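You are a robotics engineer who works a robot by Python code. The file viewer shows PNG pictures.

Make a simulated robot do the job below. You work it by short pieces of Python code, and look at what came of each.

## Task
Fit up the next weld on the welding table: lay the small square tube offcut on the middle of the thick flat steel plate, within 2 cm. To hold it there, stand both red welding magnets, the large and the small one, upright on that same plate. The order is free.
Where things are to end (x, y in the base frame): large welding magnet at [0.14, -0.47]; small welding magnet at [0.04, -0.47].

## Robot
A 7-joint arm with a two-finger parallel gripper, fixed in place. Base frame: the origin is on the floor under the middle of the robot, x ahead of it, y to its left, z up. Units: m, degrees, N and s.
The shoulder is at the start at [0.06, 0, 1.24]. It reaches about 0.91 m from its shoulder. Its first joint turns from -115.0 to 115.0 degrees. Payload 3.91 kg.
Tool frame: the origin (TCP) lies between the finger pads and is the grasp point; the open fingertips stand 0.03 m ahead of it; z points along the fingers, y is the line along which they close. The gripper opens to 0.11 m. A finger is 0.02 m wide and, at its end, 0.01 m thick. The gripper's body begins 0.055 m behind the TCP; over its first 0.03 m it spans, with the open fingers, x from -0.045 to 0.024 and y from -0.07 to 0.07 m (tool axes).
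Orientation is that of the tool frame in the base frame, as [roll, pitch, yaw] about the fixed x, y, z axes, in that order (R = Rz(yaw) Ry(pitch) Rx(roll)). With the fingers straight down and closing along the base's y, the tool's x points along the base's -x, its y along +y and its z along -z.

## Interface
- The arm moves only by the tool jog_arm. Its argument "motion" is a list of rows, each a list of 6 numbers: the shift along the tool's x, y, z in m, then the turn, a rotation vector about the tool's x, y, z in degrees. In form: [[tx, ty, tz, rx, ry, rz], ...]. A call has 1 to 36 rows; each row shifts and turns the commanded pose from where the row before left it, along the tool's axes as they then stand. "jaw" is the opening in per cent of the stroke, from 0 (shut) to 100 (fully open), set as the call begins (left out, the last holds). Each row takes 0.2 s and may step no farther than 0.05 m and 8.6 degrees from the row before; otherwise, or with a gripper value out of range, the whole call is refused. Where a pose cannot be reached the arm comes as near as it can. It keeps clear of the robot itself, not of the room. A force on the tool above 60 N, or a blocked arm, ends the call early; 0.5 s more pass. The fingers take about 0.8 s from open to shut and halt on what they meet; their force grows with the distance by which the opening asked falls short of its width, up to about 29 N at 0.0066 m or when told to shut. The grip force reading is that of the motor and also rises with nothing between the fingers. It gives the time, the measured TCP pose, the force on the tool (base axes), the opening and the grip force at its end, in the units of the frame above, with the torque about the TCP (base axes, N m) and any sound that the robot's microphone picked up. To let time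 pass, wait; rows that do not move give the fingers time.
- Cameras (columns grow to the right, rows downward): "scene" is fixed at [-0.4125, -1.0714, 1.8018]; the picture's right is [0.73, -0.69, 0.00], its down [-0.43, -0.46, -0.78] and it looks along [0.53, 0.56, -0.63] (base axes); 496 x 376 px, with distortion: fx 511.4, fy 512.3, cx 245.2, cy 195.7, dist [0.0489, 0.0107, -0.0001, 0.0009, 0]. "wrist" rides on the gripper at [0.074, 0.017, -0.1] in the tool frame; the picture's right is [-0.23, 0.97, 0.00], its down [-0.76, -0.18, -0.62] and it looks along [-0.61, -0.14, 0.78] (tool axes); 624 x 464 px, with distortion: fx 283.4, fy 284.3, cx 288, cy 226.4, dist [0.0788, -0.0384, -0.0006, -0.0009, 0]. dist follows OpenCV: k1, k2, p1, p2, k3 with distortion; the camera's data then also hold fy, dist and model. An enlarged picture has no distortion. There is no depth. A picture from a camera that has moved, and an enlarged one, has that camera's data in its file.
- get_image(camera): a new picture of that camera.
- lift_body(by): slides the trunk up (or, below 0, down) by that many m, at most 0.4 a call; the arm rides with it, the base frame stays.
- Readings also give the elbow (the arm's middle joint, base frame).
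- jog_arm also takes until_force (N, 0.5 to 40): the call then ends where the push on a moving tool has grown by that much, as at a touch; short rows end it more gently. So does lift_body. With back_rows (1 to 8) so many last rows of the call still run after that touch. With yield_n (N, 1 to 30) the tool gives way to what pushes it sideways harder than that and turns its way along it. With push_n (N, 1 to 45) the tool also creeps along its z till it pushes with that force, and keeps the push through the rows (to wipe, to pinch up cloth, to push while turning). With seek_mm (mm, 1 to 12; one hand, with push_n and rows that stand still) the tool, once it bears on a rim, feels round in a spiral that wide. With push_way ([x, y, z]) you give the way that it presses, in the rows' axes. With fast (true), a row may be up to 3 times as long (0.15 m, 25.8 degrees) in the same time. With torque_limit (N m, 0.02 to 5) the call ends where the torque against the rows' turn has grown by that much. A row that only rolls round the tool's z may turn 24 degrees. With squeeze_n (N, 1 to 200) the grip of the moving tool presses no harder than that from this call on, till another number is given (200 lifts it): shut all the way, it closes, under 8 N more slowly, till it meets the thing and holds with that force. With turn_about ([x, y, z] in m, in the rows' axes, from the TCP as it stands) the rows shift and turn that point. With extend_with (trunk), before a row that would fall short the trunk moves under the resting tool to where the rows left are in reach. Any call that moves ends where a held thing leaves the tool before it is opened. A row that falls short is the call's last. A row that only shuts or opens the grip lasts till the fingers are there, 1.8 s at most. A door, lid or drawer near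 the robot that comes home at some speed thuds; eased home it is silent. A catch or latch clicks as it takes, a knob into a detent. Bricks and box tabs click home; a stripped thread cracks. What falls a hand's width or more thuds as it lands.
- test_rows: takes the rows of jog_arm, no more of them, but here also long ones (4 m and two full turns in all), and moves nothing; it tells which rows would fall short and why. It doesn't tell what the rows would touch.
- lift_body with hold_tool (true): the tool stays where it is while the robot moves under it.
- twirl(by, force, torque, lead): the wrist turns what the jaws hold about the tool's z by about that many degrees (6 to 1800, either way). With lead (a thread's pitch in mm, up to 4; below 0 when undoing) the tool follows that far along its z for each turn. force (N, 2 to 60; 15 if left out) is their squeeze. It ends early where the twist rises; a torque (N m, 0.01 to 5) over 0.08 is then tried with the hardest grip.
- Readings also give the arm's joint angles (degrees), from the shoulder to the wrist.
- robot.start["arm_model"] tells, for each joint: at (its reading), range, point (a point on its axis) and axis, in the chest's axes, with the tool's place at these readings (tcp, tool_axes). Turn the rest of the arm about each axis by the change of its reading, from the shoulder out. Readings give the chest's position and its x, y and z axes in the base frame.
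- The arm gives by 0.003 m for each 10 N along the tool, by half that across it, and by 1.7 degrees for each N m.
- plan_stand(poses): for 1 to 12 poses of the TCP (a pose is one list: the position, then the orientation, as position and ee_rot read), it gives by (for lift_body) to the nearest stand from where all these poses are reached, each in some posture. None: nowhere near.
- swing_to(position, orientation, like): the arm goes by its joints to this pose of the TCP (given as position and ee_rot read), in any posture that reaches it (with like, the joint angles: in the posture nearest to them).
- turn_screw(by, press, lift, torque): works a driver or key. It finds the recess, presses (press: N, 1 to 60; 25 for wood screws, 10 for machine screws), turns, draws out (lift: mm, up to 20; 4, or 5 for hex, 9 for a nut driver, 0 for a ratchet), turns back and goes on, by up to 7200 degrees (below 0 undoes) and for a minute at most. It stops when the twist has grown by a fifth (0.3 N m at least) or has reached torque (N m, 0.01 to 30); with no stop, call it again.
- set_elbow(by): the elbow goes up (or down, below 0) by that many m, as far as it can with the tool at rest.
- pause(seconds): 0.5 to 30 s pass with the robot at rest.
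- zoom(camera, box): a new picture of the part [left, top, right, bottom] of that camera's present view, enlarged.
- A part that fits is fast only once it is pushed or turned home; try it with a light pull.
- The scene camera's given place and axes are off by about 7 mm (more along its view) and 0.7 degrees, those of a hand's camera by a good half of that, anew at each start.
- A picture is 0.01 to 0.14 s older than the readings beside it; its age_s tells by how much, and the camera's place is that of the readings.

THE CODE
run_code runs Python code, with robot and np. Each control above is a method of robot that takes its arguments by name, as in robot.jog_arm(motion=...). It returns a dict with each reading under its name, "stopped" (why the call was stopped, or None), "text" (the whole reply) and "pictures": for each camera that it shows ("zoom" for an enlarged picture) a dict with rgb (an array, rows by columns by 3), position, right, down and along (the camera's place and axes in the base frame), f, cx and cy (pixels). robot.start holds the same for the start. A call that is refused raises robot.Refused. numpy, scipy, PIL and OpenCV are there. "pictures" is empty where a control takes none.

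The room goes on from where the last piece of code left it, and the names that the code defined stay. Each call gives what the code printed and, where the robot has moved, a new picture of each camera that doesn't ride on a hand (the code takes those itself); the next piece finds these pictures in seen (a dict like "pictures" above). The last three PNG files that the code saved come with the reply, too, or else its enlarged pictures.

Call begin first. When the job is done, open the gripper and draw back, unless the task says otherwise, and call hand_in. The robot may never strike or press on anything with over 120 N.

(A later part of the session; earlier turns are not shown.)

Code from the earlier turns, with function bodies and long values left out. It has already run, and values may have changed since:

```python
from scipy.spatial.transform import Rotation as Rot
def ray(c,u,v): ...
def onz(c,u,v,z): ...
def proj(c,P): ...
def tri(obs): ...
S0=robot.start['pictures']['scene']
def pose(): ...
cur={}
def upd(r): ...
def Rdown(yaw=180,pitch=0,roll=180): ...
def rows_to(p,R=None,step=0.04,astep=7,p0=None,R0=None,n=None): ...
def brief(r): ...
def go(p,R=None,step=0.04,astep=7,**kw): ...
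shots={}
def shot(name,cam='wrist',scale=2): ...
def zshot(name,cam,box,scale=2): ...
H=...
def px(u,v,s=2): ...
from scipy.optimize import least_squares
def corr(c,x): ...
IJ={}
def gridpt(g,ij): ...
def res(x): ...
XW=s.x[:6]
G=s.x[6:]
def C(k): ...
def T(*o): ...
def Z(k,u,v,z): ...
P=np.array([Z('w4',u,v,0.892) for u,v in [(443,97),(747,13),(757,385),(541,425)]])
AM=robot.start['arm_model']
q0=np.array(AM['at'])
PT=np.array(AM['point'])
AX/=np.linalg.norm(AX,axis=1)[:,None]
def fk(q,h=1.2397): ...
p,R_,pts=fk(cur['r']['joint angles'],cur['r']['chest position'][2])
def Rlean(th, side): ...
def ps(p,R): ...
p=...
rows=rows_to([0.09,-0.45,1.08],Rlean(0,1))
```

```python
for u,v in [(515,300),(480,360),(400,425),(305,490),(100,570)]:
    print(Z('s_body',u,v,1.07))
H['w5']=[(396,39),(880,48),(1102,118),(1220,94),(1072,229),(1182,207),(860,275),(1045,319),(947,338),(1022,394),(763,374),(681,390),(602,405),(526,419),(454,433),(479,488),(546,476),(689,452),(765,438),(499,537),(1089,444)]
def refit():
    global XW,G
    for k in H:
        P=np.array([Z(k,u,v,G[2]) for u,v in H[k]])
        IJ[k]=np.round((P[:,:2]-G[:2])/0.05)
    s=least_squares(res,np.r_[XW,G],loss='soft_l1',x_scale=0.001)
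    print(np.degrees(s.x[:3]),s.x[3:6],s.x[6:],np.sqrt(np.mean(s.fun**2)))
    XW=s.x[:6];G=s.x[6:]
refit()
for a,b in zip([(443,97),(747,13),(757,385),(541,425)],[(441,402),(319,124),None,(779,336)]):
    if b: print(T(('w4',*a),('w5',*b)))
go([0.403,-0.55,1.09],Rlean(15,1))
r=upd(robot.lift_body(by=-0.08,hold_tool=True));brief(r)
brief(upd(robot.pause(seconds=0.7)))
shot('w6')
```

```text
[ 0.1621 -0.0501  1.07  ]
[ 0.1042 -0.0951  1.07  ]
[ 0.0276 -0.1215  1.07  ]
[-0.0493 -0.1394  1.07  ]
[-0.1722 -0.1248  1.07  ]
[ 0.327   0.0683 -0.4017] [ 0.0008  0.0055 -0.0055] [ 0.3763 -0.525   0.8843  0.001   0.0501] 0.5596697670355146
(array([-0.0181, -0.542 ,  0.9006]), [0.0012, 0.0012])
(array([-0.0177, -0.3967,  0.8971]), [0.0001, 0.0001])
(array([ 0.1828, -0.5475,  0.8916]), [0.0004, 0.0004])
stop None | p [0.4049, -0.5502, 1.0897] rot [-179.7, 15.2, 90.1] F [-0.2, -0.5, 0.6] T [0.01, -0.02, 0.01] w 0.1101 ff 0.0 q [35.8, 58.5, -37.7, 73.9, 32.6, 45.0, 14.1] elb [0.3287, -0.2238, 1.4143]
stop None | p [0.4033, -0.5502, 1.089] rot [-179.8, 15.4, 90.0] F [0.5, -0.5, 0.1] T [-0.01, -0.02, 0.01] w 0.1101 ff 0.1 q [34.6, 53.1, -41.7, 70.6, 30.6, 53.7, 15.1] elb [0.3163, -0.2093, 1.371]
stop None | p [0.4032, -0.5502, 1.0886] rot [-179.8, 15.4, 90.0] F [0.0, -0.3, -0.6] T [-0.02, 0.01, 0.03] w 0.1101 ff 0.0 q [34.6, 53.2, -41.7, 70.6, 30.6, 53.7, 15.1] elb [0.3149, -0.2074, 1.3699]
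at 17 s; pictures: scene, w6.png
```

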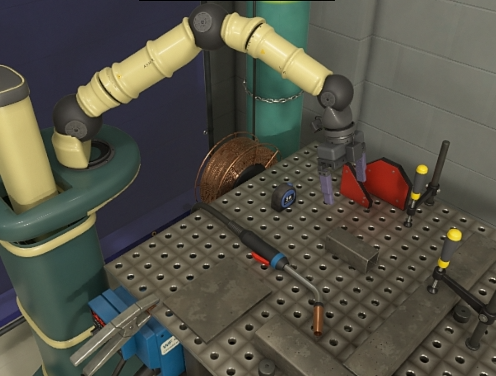

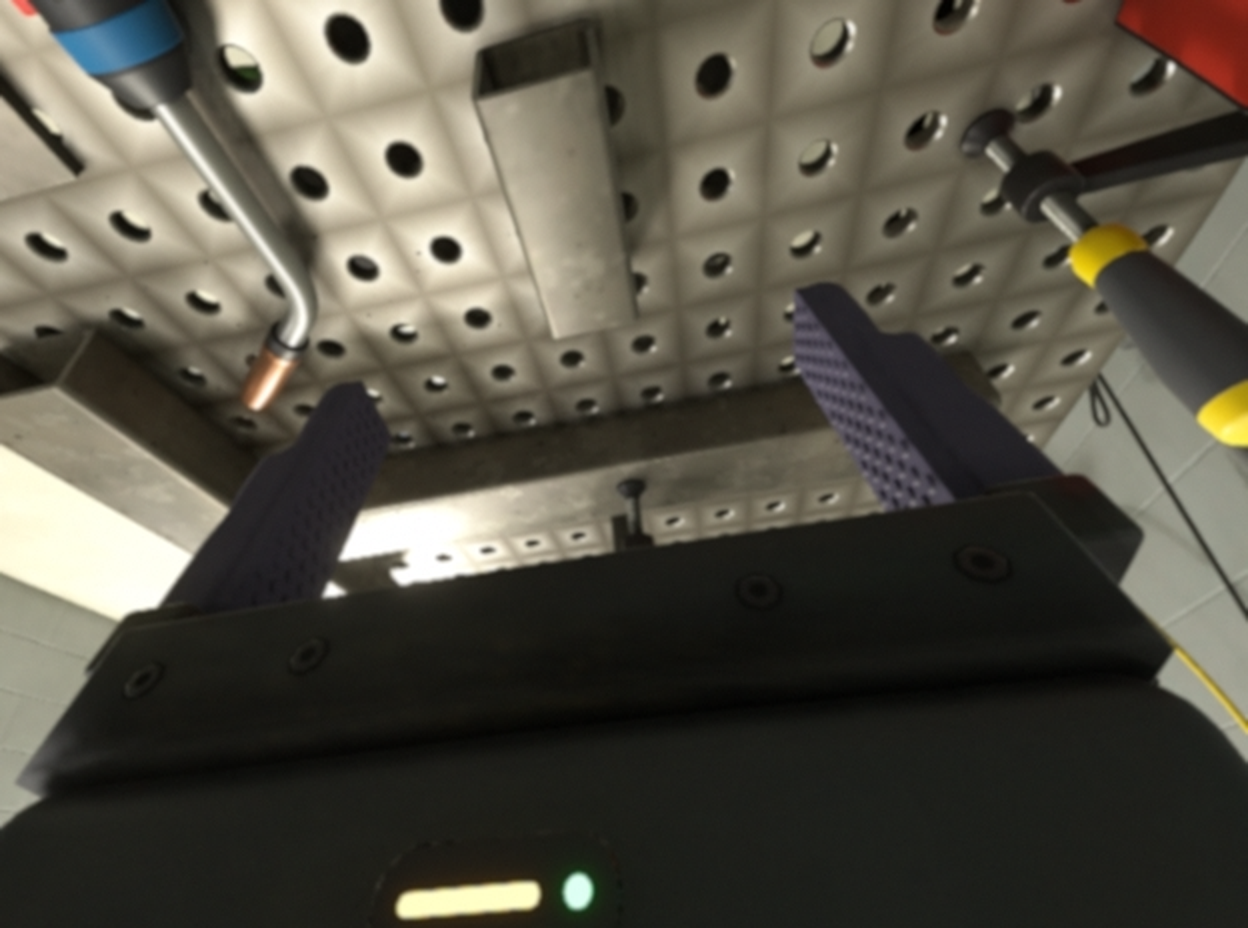

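```python
H['w6']=[(348,38),(241,67),(715,74),(832,42),(404,160),(309,183),(716,183),(817,156),(926,129),(1038,101),(445,249),(363,267),(717,265),(805,243),(900,222),(478,317),(404,332),(331,348),(719,327),(644,344),(572,358),(503,372),(436,383),(880,293),(967,274),(130,225),(46,246),(203,301)]
refit()
for a,b,c in zip([(416,184),(652,121),(663,224),(449,272)],[(231,197),(418,146),(447,229),(274,268)],[(555,338),(475,99),(598,64),(636,317)]):
    print(T(('w2',*a),('w1',*b),('w6',*c)))
print(Z('w6',480,50,G[2]),Z('w6',597,19,G[2]))
print('clamp handle top',T(('w6',1235,415),('w1',375,588)), 'foot',Z('w6',988,133,G[2]))
rows=rows_to([0.56,-0.36,1.13],Rlean(10,1));print(robot.test_rows(motion=rows)['text'])
print('cyl', [Z('w1',u,v,1.0) for u,v in [(1000,400),(1200,500)]])
for z in (1.0,1.1,1.2,1.3): print(z,onz(S0,250,100,z),onz(S0,305,100,z))
```

```text
[ 0.2966  0.0703 -0.3647] [ 0.0008  0.0045 -0.0047] [ 0.3762 -0.5248  0.8834  0.0009  0.0501] 0.556053328024961
(array([ 0.3791, -0.658 ,  0.9361]), [0.0005, 0.0007, 0.0003])
(array([ 0.3781, -0.5393,  0.9329]), [0.0005, 0.0012, 0.0008])
(array([ 0.4254, -0.54  ,  0.9313]), [0.0006, 0.0008, 0.0004])
(array([ 0.4244, -0.6593,  0.932 ]), [0.0006, 0.0004, 0.0005])
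[ 0.3774 -0.5415  0.8834] [ 0.4283 -0.5423  0.8834]
clamp handle top (array([ 0.5945, -0.6277,  1.0683]), [0.0001, 0.0001]) foot [ 0.6083 -0.6344  0.8834]
every row is in reach
cyl [array([ 0.5849, -0.2195,  1.    ]), array([ 0.7062, -0.0661,  1.    ])]
1.0 [ 0.6135 -0.0132  1.    ] [ 0.7414 -0.1354  1.    ]
1.1 [ 0.4856 -0.1452  1.1   ] [ 0.5975 -0.2521  1.1   ]
1.2 [ 0.3576 -0.2771  1.2   ] [ 0.4536 -0.3688  1.2   ]
1.3 [ 0.2296 -0.4091  1.3   ] [ 0.3097 -0.4856  1.3   ]
at 17 s; pictures: scene
```

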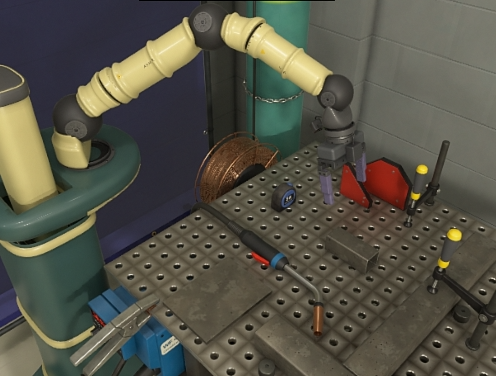

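```python
Rt=Rlean(13,1)
print(robot.test_rows(motion=rows_to([0.402,-0.5995,0.921],Rt))['text'])
go([0.402,-0.590,0.985],Rt,step=0.03,jaw=80)
brief(upd(robot.pause(seconds=0.5)))
shot('w7')
```

```text
every row is in reach
stop None | p [0.4012, -0.5882, 0.9856] rot [-179.7, 12.9, 89.9] F [0.0, -0.2, -0.1] T [0.0, 0.01, -0.03] w 0.0881 ff 0.1 q [42.0, 65.6, -36.6, 61.0, 33.3, 51.4, 14.7] elb [0.3162, -0.2589, 1.2974]
stop None | p [0.4017, -0.588, 0.9856] rot [-179.7, 13.0, 90.0] F [-0.5, -0.5, -0.7] T [0.02, -0.01, 0.01] w 0.0881 ff 0.0 q [41.9, 65.5, -36.6, 61.1, 33.4, 51.3, 14.7] elb [0.3162, -0.2589, 1.2974]
at 19 s; pictures: scene, w7.png
```

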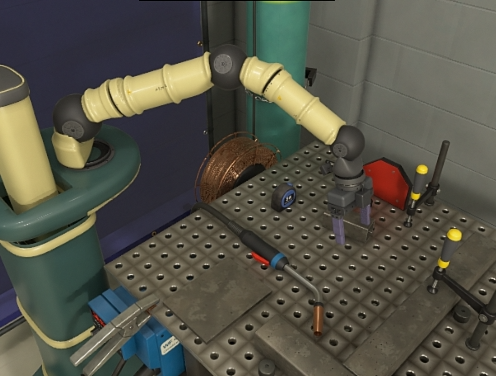

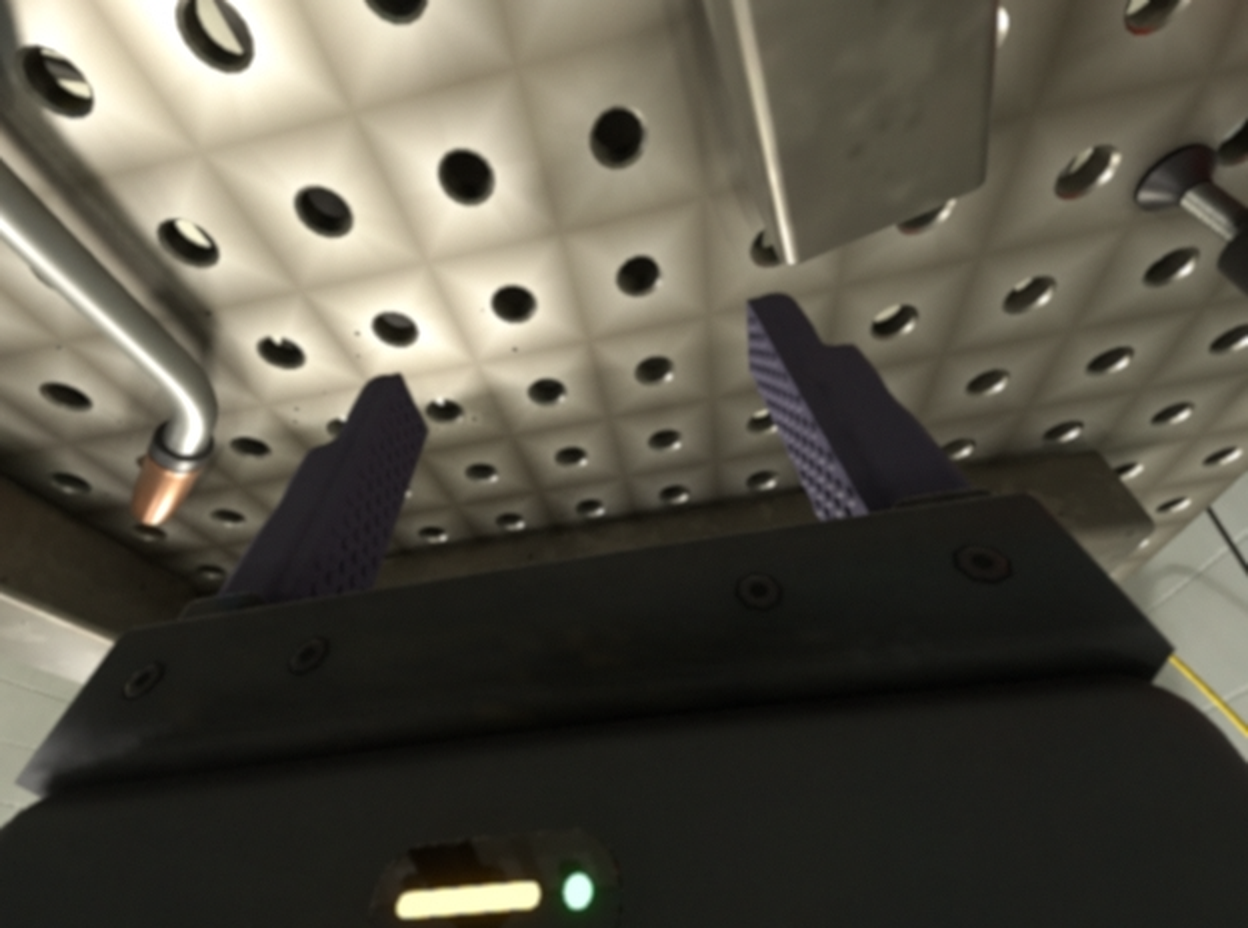

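```python
print(Z('w7',790,264,0.933),Z('w7',984,184,0.933),Z('w7',738,0,0.933),Z('w7',997,0,0.933))
for u,v in [(617,137),(466,177),(324,211),(639,275),(1087,171),(1175,177)]: print(Z('w7',u,v,G[2]))
zshot('s_t','scene',[290,150,430,290])
shot('w8')
print(robot.pause(seconds=0.5)['text'])
```

```text
[ 0.4659 -0.5976  0.933 ] [ 0.5114 -0.587   0.933 ] [ 0.4512 -0.5345  0.933 ] [ 0.5017 -0.5467  0.933 ]
[ 0.4251 -0.5746  0.8834]
[ 0.3753 -0.575   0.8834]
[ 0.3254 -0.5749  0.8834]
[ 0.4255 -0.6247  0.8834]
[ 0.5764 -0.6244  0.8834]
[ 0.608  -0.6342  0.8834]
t: 19.1
position: [0.4016, -0.588, 0.9856]
ee_rot: [-179.7, 13.0, 90.0]
ft_force: [0.2, 0.3, -0.3]
mean force: [-0.02, 0.13, 0.04]
ft_torque: [0.03, 0.01, -0.02]
width: 0.0881
finger_force: 0.1
joint angles: [41.9, 65.5, -36.6, 61.1, 33.4, 51.3, 14.7]
elbow: [0.3162, -0.2589, 1.2974]
trunk travel left (down, up): [-0.745, 0.245]
chest position: [-0.0003, 0.0019, 1.1623]
chest axes: [[1.0, 0.0, -0.0002], [0.0, 1.0, 0.0001], [0.0002, -0.0001, 1.0]]
at 19 s; pictures: scene, s_t.png, w8.png
```

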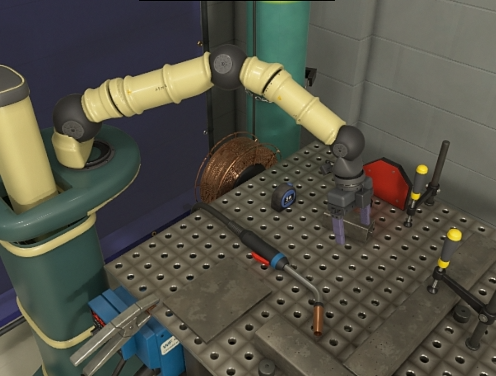

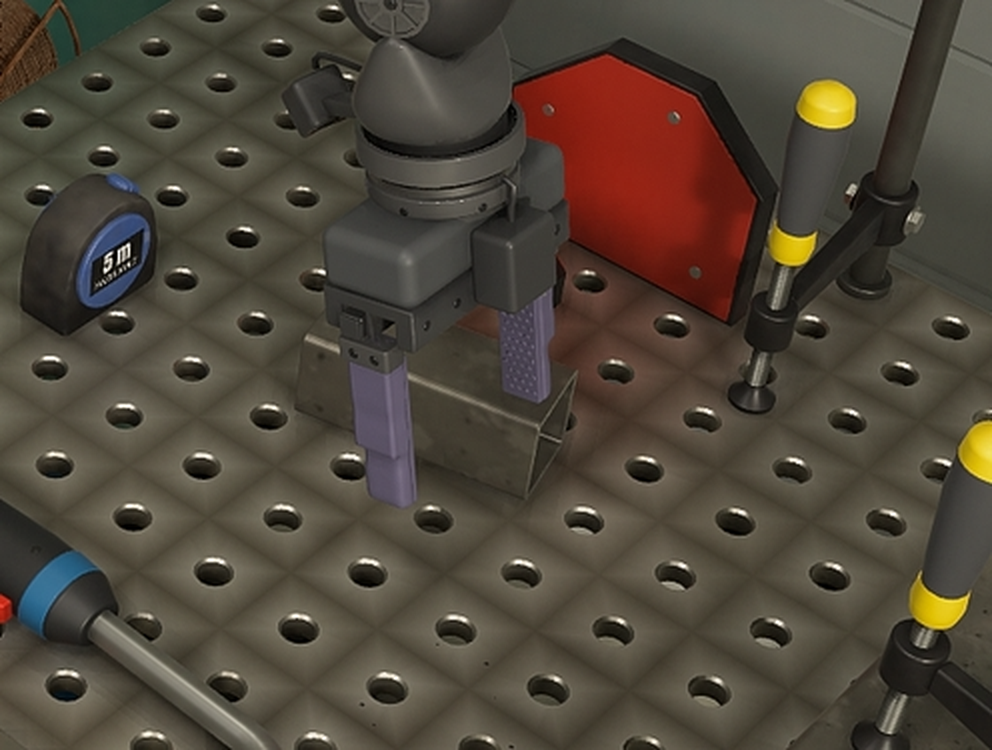

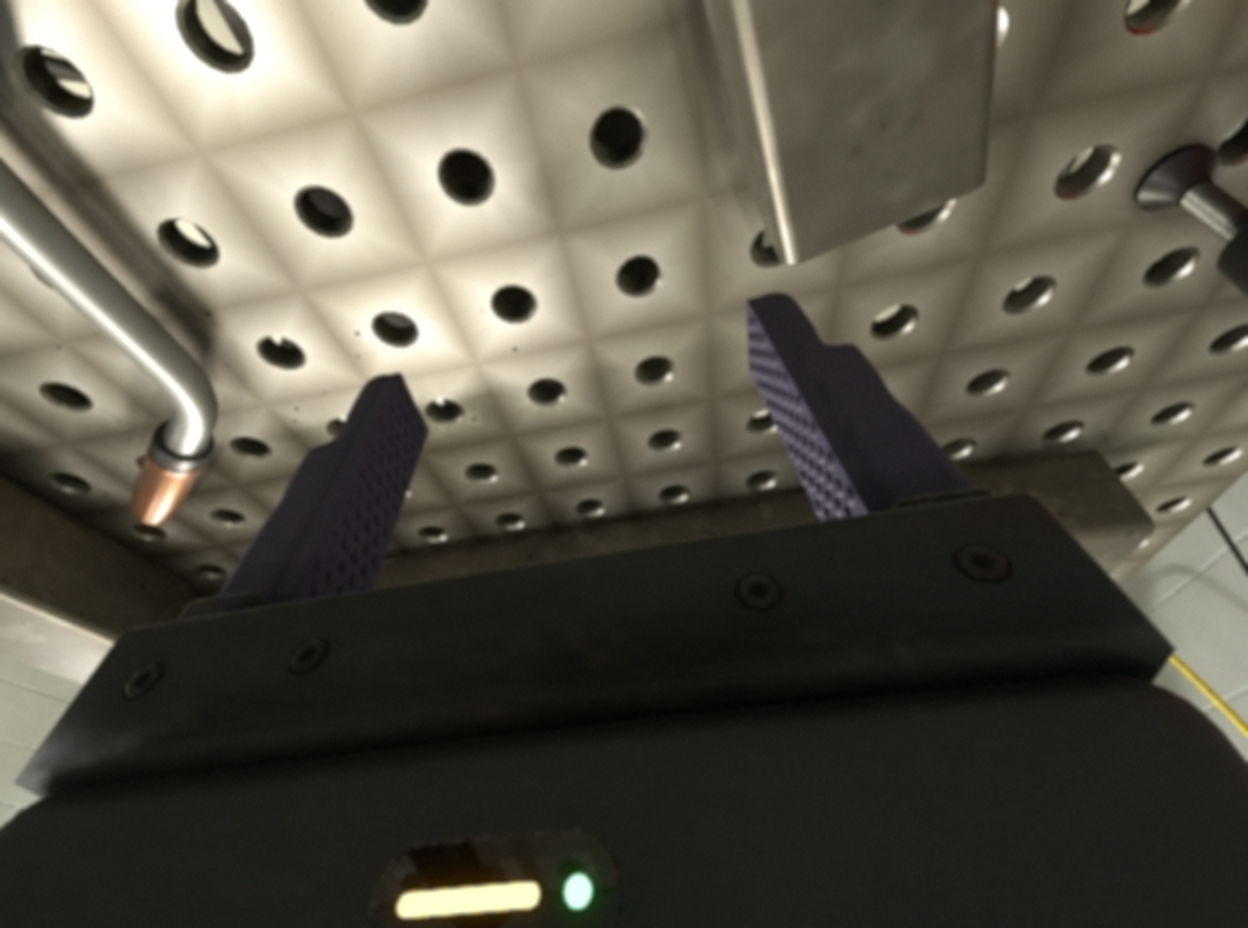

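```python
def Rz(a): return Rot.from_euler('z',a,degrees=True)
go([0.402,-0.57,1.06],Rt)
Rt2=Rz(13)*Rlean(10,1)
go([0.465,-0.49,1.06],Rt2)
brief(upd(robot.pause(seconds=1.0)))
shot('w9')
```

```text
stop None | p [0.4031, -0.5716, 1.0592] rot [179.4, 13.2, 90.3] F [-1.3, -0.5, -0.5] T [0.01, 0.02, -0.03] w 0.0881 ff 0.1 q [39.8, 57.5, -37.9, 64.4, 30.8, 55.6, 14.7] elb [0.3068, -0.2383, 1.3459]
stop None | p [0.464, -0.4894, 1.0614] rot [-179.8, 9.9, 102.9] F [-0.1, 0.0, 0.1] T [0.01, 0.03, 0.01] w 0.0881 ff 0.0 q [30.8, 53.1, -35.9, 71.7, 29.3, 55.1, 9.3] elb [0.3292, -0.1859, 1.3671]
stop None | p [0.4638, -0.4895, 1.0613] rot [-180.0, 9.7, 102.9] F [-0.1, -0.6, -0.4] T [0.0, -0.02, 0.01] w 0.0881 ff 0.2 q [30.9, 53.2, -35.9, 71.6, 29.4, 55.2, 9.3] elb [0.3289, -0.1883, 1.3678]
at 22 s; pictures: scene, w9.png
```

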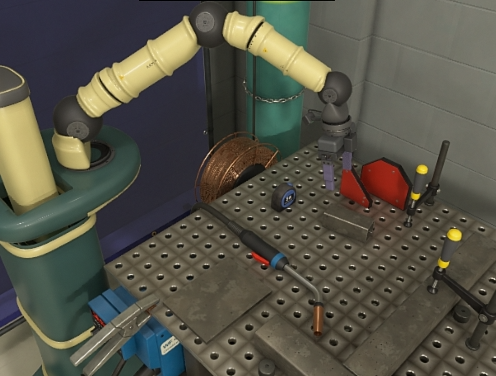

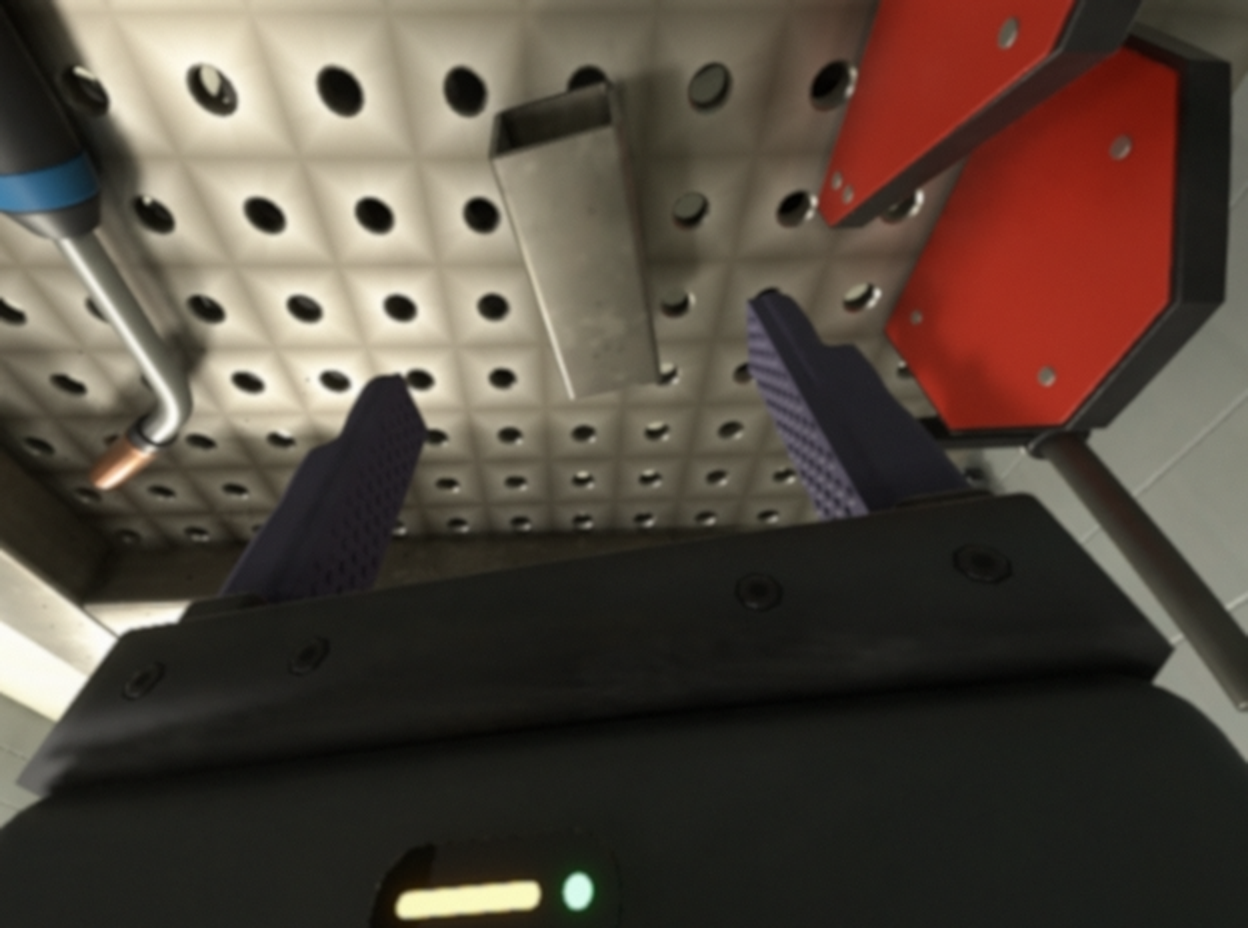

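```python
P=np.array([Z('w9',u,v,0.933) for u,v in [(491,158),(615,124),(660,380),(572,399)]]);print(P,P.mean(0))
d=(P[0]+P[1]-P[2]-P[3])/2;ang=np.degrees(np.arctan2(-d[0],d[1]));print(ang,np.linalg.norm(d))
tc=P.mean(0)
Rt2=Rz(ang)*Rlean(12,1)
gp=np.array([tc[0],tc[1],0.921])
print(robot.test_rows(motion=rows_to(gp,Rt2))['text'])
go(gp-Rt2.apply([0,0,0.065]),Rt2,step=0.03)
brief(upd(robot.pause(seconds=0.5)))
shot('w10')
```

```text
[[ 0.4379 -0.4819  0.933 ]
 [ 0.4824 -0.4712  0.933 ]
 [ 0.5118 -0.5878  0.933 ]
 [ 0.4668 -0.5994  0.933 ]] [ 0.4747 -0.5351  0.933 ]
13.97651787084406 0.12061696951711315
every row is in reach
stop None | p [0.4712, -0.5219, 0.9843] rot [-179.7, 12.1, 104.0] F [0.3, 1.7, 0.2] T [-0.03, -0.02, -0.02] w 0.0881 ff 0.0 q [34.6, 61.9, -32.7, 67.1, 31.3, 48.0, 7.6] elb [0.3436, -0.2212, 1.3152]
stop None | p [0.471, -0.5218, 0.9843] rot [-179.7, 12.2, 104.1] F [1.4, -0.4, -0.3] T [0.01, 0.01, -0.01] w 0.0881 ff 0.0 q [34.5, 61.8, -32.7, 67.3, 31.3, 47.9, 7.5] elb [0.343, -0.2192, 1.3146]
at 23 s; pictures: scene, w10.png
```

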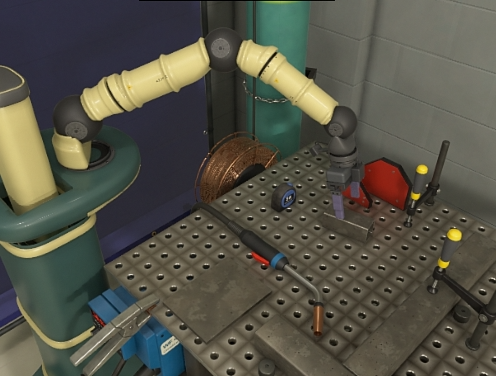

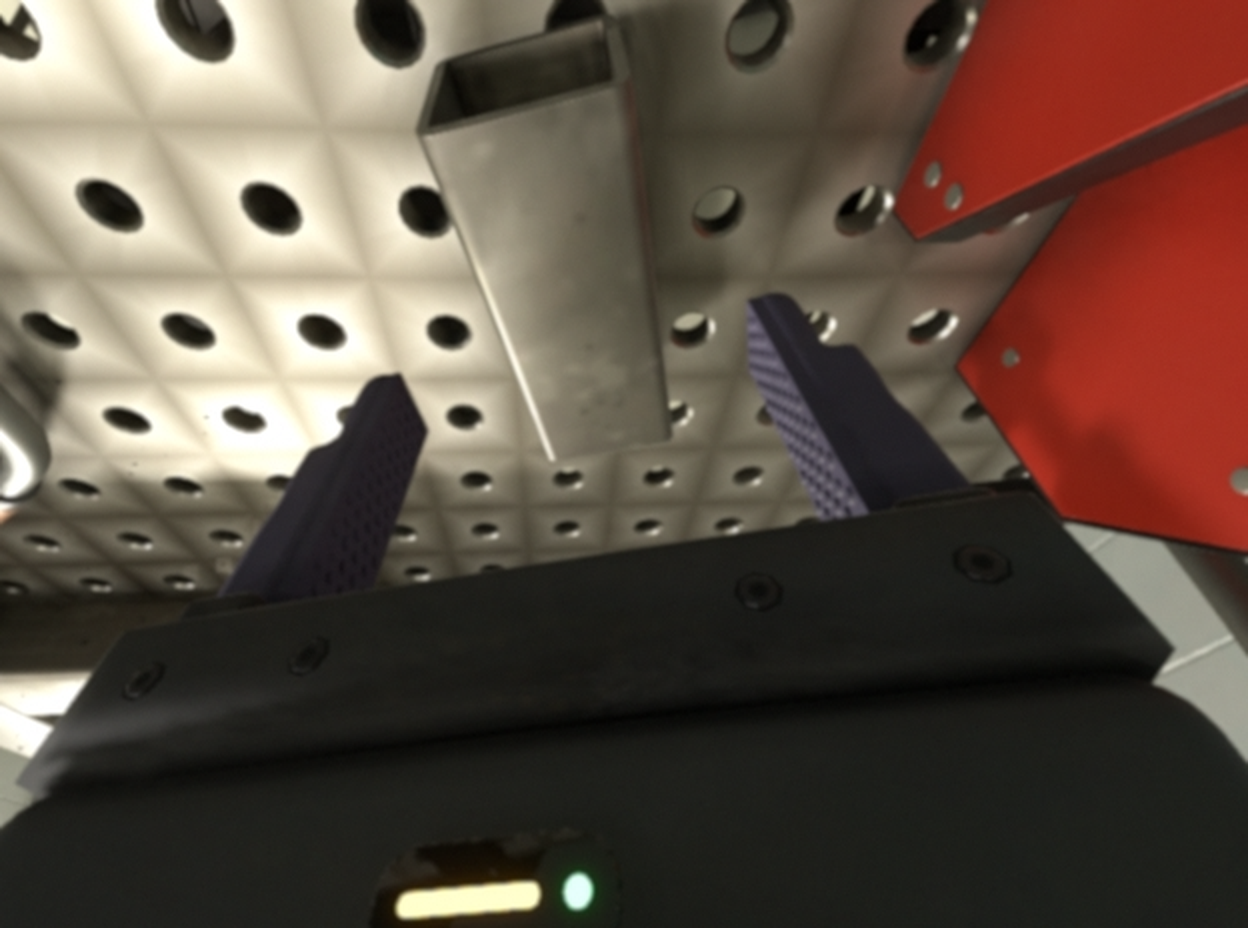

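```python
P=np.array([Z('w10',u,v,0.933) for u,v in [(419,134),(630,84),(671,439),(552,461)]]);print(P,P.mean(0))
go(gp,Rt2,step=0.01,until_force=6)
shot('w11')
```

```text
[[ 0.4374 -0.4819  0.933 ]
 [ 0.4843 -0.4714  0.933 ]
 [ 0.5116 -0.5875  0.933 ]
 [ 0.4663 -0.5997  0.933 ]] [ 0.4749 -0.5351  0.933 ]
stop None | p [0.4763, -0.5368, 0.9198] rot [179.8, 11.9, 104.0] F [-1.0, 0.3, 0.4] T [-0.02, 0.02, 0.02] w 0.0881 ff 0.1 q [37.3, 69.6, -30.3, 61.4, 32.5, 45.2, 7.9] elb [0.3448, -0.2447, 1.2648]
at 27 s; pictures: scene, w11.png
```

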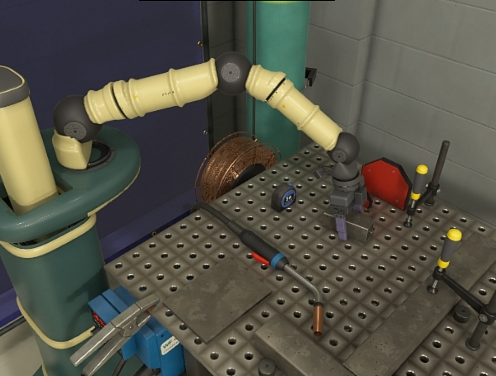

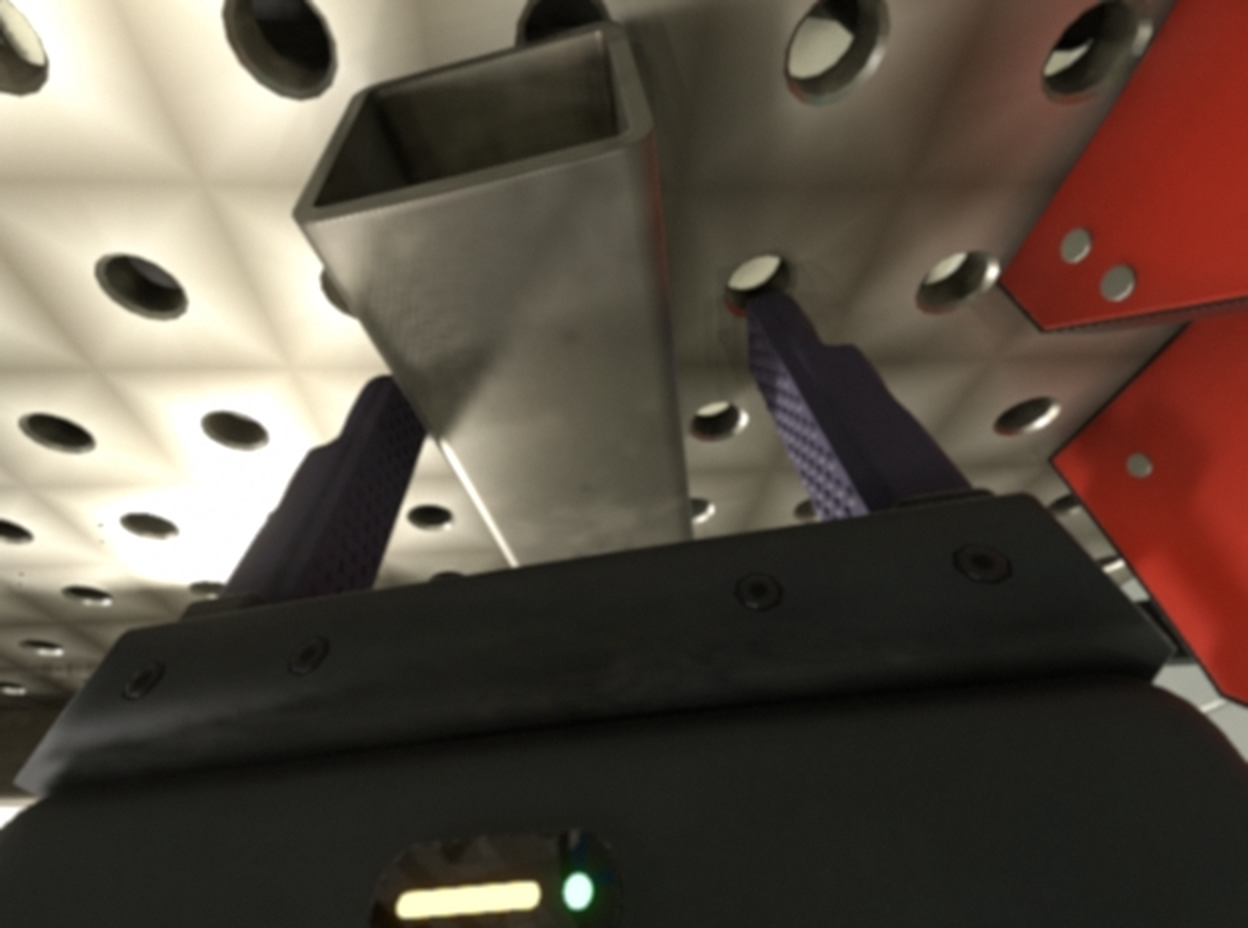

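```python
def jaw(j,n=5,**kw):
    r=upd(robot.jog_arm(motion=[[0]*6]*n,jaw=j,**kw));brief(r);return r
def wait(s=0.6):
    r=upd(robot.pause(seconds=s));brief(r);print('   meanF',r.get('mean force'),[l for l in r['text'].split('\n') if 'sound' in l or 'hear' in l]);return r
jaw(0)
wait()
g_tube=(cur['p'].copy(),cur['R'])
shot('w12')
go(cur['p']+[0,0,0.03],step=0.01)
wait()
shot('w13')
```

```text
stop None | p [0.476, -0.5367, 0.9193] rot [179.8, 11.9, 103.8] F [0.3, 0.0, -1.8] T [0.2, 0.1, -0.01] w 0.0498 ff 29.0 q [37.3, 69.6, -30.4, 61.6, 32.5, 45.1, 8.1] elb [0.3463, -0.2408, 1.2636]
stop None | p [0.476, -0.5366, 0.9193] rot [179.8, 11.9, 103.8] F [-0.5, 0.3, -4.0] T [-0.03, -0.03, 0.02] w 0.0498 ff 28.8 q [37.3, 69.6, -30.4, 61.6, 32.5, 45.2, 8.1] elb [0.3463, -0.2408, 1.2636]
   meanF [-0.22, 0.33, -1.68] []
stop None | p [0.4747, -0.5359, 0.9511] rot [179.9, 11.8, 103.8] F [0.3, 0.1, -4.5] T [-0.01, 0.01, -0.01] w 0.0498 ff 29.1 q [37.0, 66.6, -31.0, 62.2, 31.5, 47.6, 8.4] elb [0.3429, -0.2354, 1.2847]
stop None | p [0.4748, -0.5362, 0.951] rot [179.8, 11.8, 103.8] F [0.9, -0.1, -5.1] T [-0.01, 0.01, 0.01] w 0.0498 ff 29.3 q [37.0, 66.6, -31.0, 62.2, 31.5, 47.6, 8.4] elb [0.3429, -0.2354, 1.2847]
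   meanF [-0.05, 0.08, -5.0] []
at 31 s; pictures: scene, w12.png, w13.png
```

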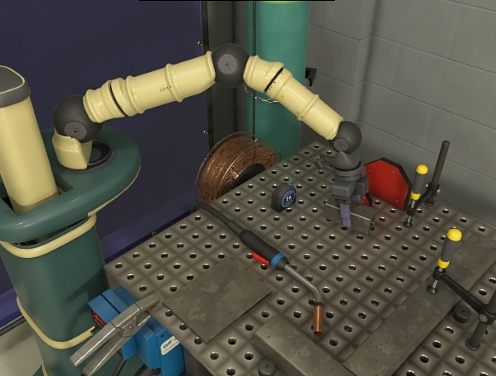

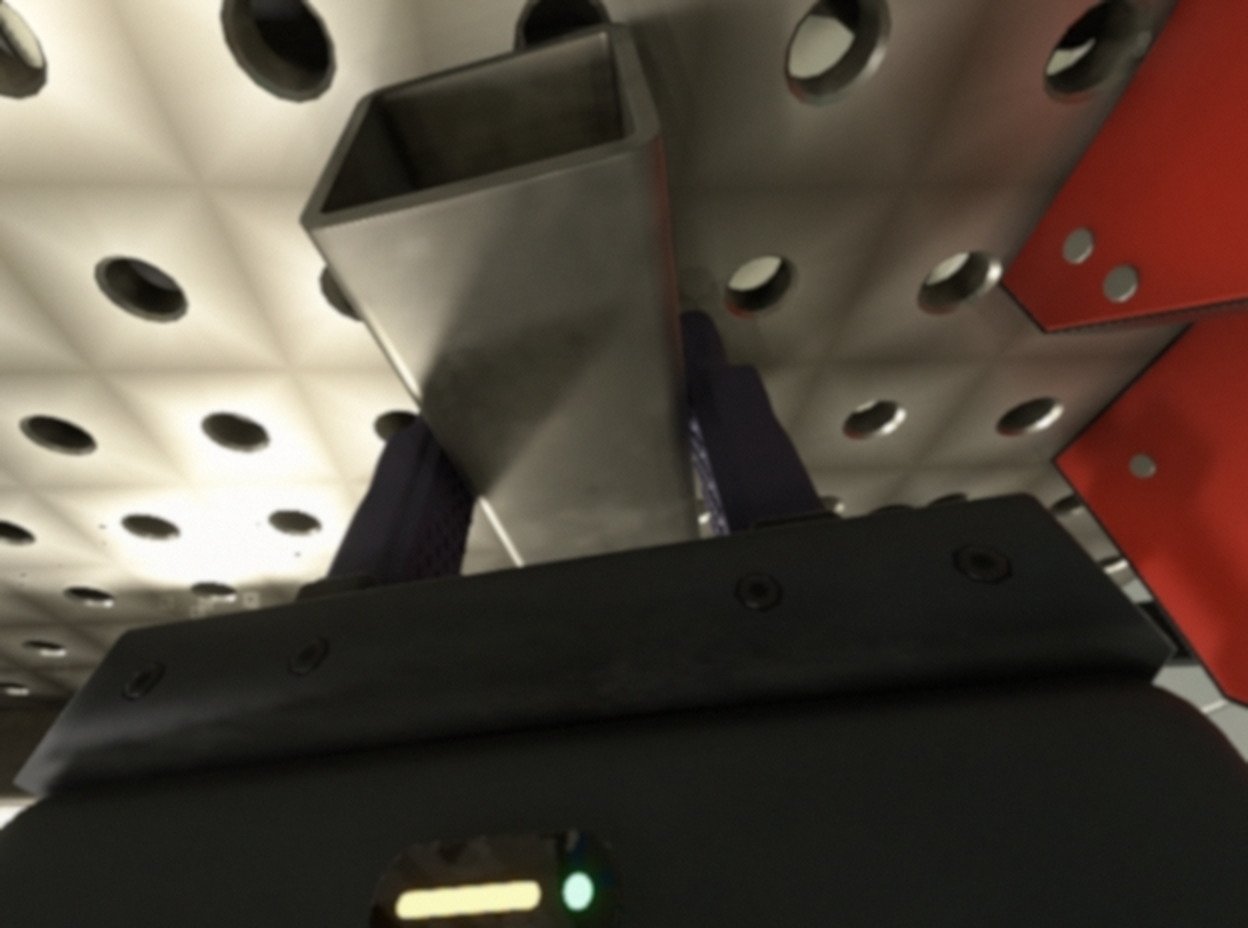

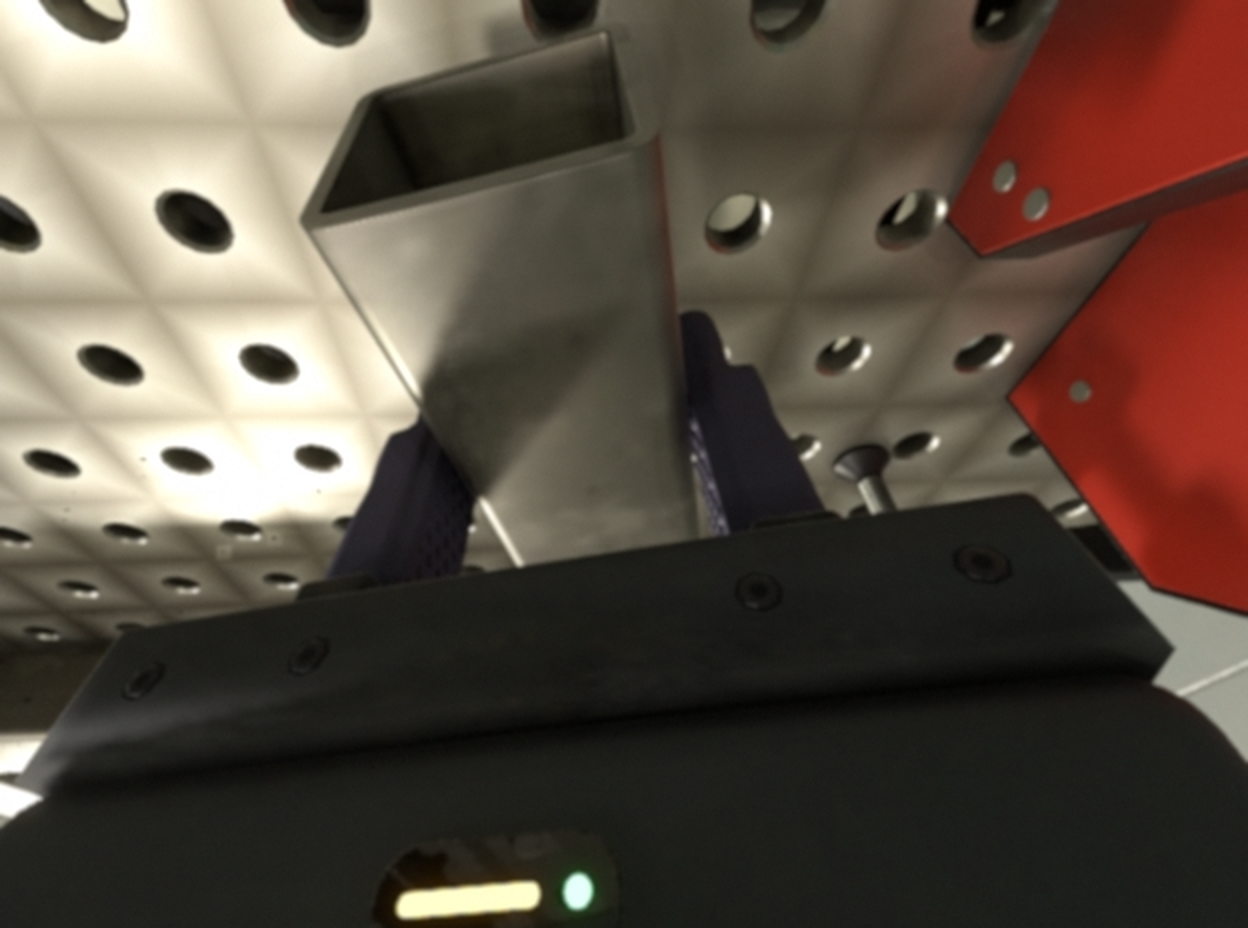

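```python
go([0.46,-0.53,1.03],step=0.02)
Rp=Rlean(11.9,1)
rows=rows_to([0.085,-0.473,1.03],Rp,step=0.025);print(robot.test_rows(motion=rows)['text'])
go([0.25,-0.50,1.03],Rp,step=0.025)
brief(upd(robot.lift_body(by=0.08,hold_tool=True)))
go([0.085,-0.473,1.03],Rp,step=0.025)
wait()
shot('w14')
```

```text
stop None | p [0.4605, -0.5291, 1.0298] rot [179.8, 11.8, 103.8] F [-0.3, 0.1, -5.9] T [-0.05, 0.01, -0.01] w 0.0498 ff 29.3 q [35.2, 58.6, -34.6, 66.1, 31.1, 52.7, 6.6] elb [0.33, -0.2195, 1.3387]
every row is in reach
stop None | p [0.2515, -0.4998, 1.0299] rot [-179.7, 11.7, 90.1] F [0.0, -0.3, -5.1] T [0.0, -0.01, 0.01] w 0.0498 ff 28.8 q [43.1, 42.5, -35.6, 102.4, 34.8, 34.4, -6.7] elb [0.2541, -0.2095, 1.4274]
stop None | p [0.2513, -0.4996, 1.0304] rot [-179.7, 11.7, 90.1] F [-0.1, 0.2, -5.2] T [0.0, -0.01, 0.0] w 0.0498 ff 28.6 q [48.3, 49.8, -27.8, 103.5, 40.9, 24.6, -11.9] elb [0.258, -0.2464, 1.4668]
stop None | p [0.0843, -0.4709, 1.0308] rot [179.9, 12.0, 90.1] F [0.1, 0.6, -5.3] T [-0.03, 0.06, 0.0] w 0.0498 ff 29.1 q [77.5, 41.5, -12.3, 118.3, 40.8, 11.4, -35.5] elb [0.1148, -0.2828, 1.5057]
stop None | p [0.0837, -0.4712, 1.0311] rot [179.9, 12.0, 90.1] F [0.6, 0.0, -5.4] T [-0.01, 0.01, -0.05] w 0.0498 ff 29.1 q [77.3, 41.6, -12.5, 118.2, 40.8, 11.6, -35.3] elb [0.1129, -0.2799, 1.5066]
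   meanF [-0.18, -0.44, -5.18] []
at 39 s; pictures: scene, w14.png
```

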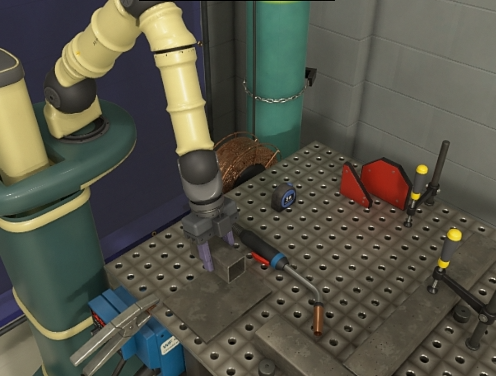

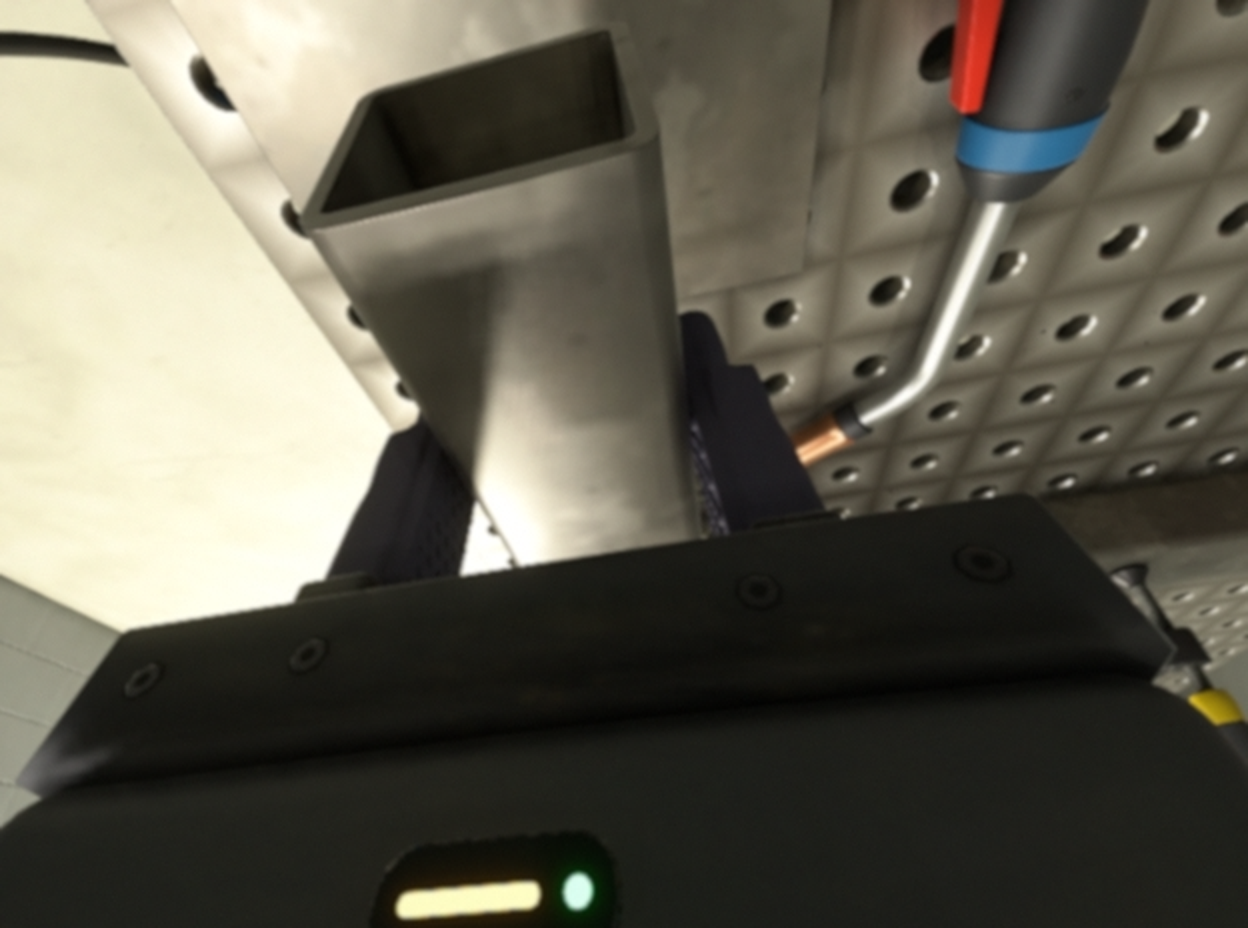

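```python
print(Z('w14',803,272,0.893),Z('w14',830,20,0.893),Z('w14',236,106,0.893))
print(robot.test_rows(motion=rows_to([0.085,-0.473,0.925],Rp))['text'])
go([0.085,-0.473,0.95],Rp,step=0.015)
wait()
go([0.085,-0.473,0.942],Rp,step=0.004)
wait()
go(cur['p']+[0,0,-0.02],step=0.002,until_force=5)
wait()
shot('w15')
```

```text
[ 0.1805 -0.5477  0.893 ] [ 0.1804 -0.4533  0.893 ] [-0.0207 -0.4317  0.893 ]
every row is in reach
stop None | p [0.0858, -0.474, 0.9482] rot [-180.0, 12.0, 89.6] F [0.1, 0.6, -5.2] T [0.0, 0.01, -0.01] w 0.0498 ff 29.3 q [85.8, 52.5, -0.9, 115.6, 41.8, -0.2, -37.7] elb [0.0829, -0.3316, 1.4461]
stop None | p [0.0858, -0.4739, 0.9483] rot [-180.0, 12.0, 89.6] F [-1.1, -0.7, -5.1] T [-0.01, 0.0, -0.03] w 0.0498 ff 28.9 q [85.8, 52.5, -0.9, 115.6, 41.8, -0.1, -37.7] elb [0.0829, -0.3316, 1.4461]
   meanF [-0.02, 0.13, -5.56] []
stop None | p [0.0857, -0.4738, 0.9423] rot [-180.0, 11.9, 90.1] F [0.3, -0.3, -4.7] T [0.0, 0.0, 0.01] w 0.0498 ff 28.7 q [86.8, 53.4, 0.1, 115.4, 41.2, -1.0, -38.1] elb [0.0784, -0.3364, 1.4421]
stop None | p [0.0839, -0.4736, 0.9427] rot [-180.0, 12.0, 90.1] F [-0.2, -0.1, -6.1] T [-0.02, 0.03, -0.03] w 0.0498 ff 29.2 q [86.9, 53.4, 0.2, 115.5, 41.1, -1.1, -38.2] elb [0.0754, -0.333, 1.4433]
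   meanF [-0.11, -0.1, -5.12] []
stop stopped in row 10: the force on the tool changed by as much as was asked; the commanded pose now lies on the row's line, as far along as the tool got | p [0.0851, -0.474, 0.9291] rot [179.9, 11.9, 90.1] F [-0.3, 1.2, -2.6] T [-0.08, 0.06, 0.04] w 0.0498 ff 29.2 q [87.9, 55.4, 1.4, 114.6, 40.6, -2.6, -38.0] elb [0.0739, -0.3376, 1.4292]
stop None | p [0.0838, -0.4742, 0.9295] rot [-180.0, 11.9, 90.1] F [-0.2, 0.1, -5.2] T [0.0, 0.0, -0.01] w 0.0498 ff 28.9 q [88.0, 55.4, 1.5, 114.7, 40.5, -2.6, -38.1] elb [0.0734, -0.3384, 1.4316]
   meanF [0.29, 0.1, -5.19] []
at 46 s; pictures: scene, w15.png
```

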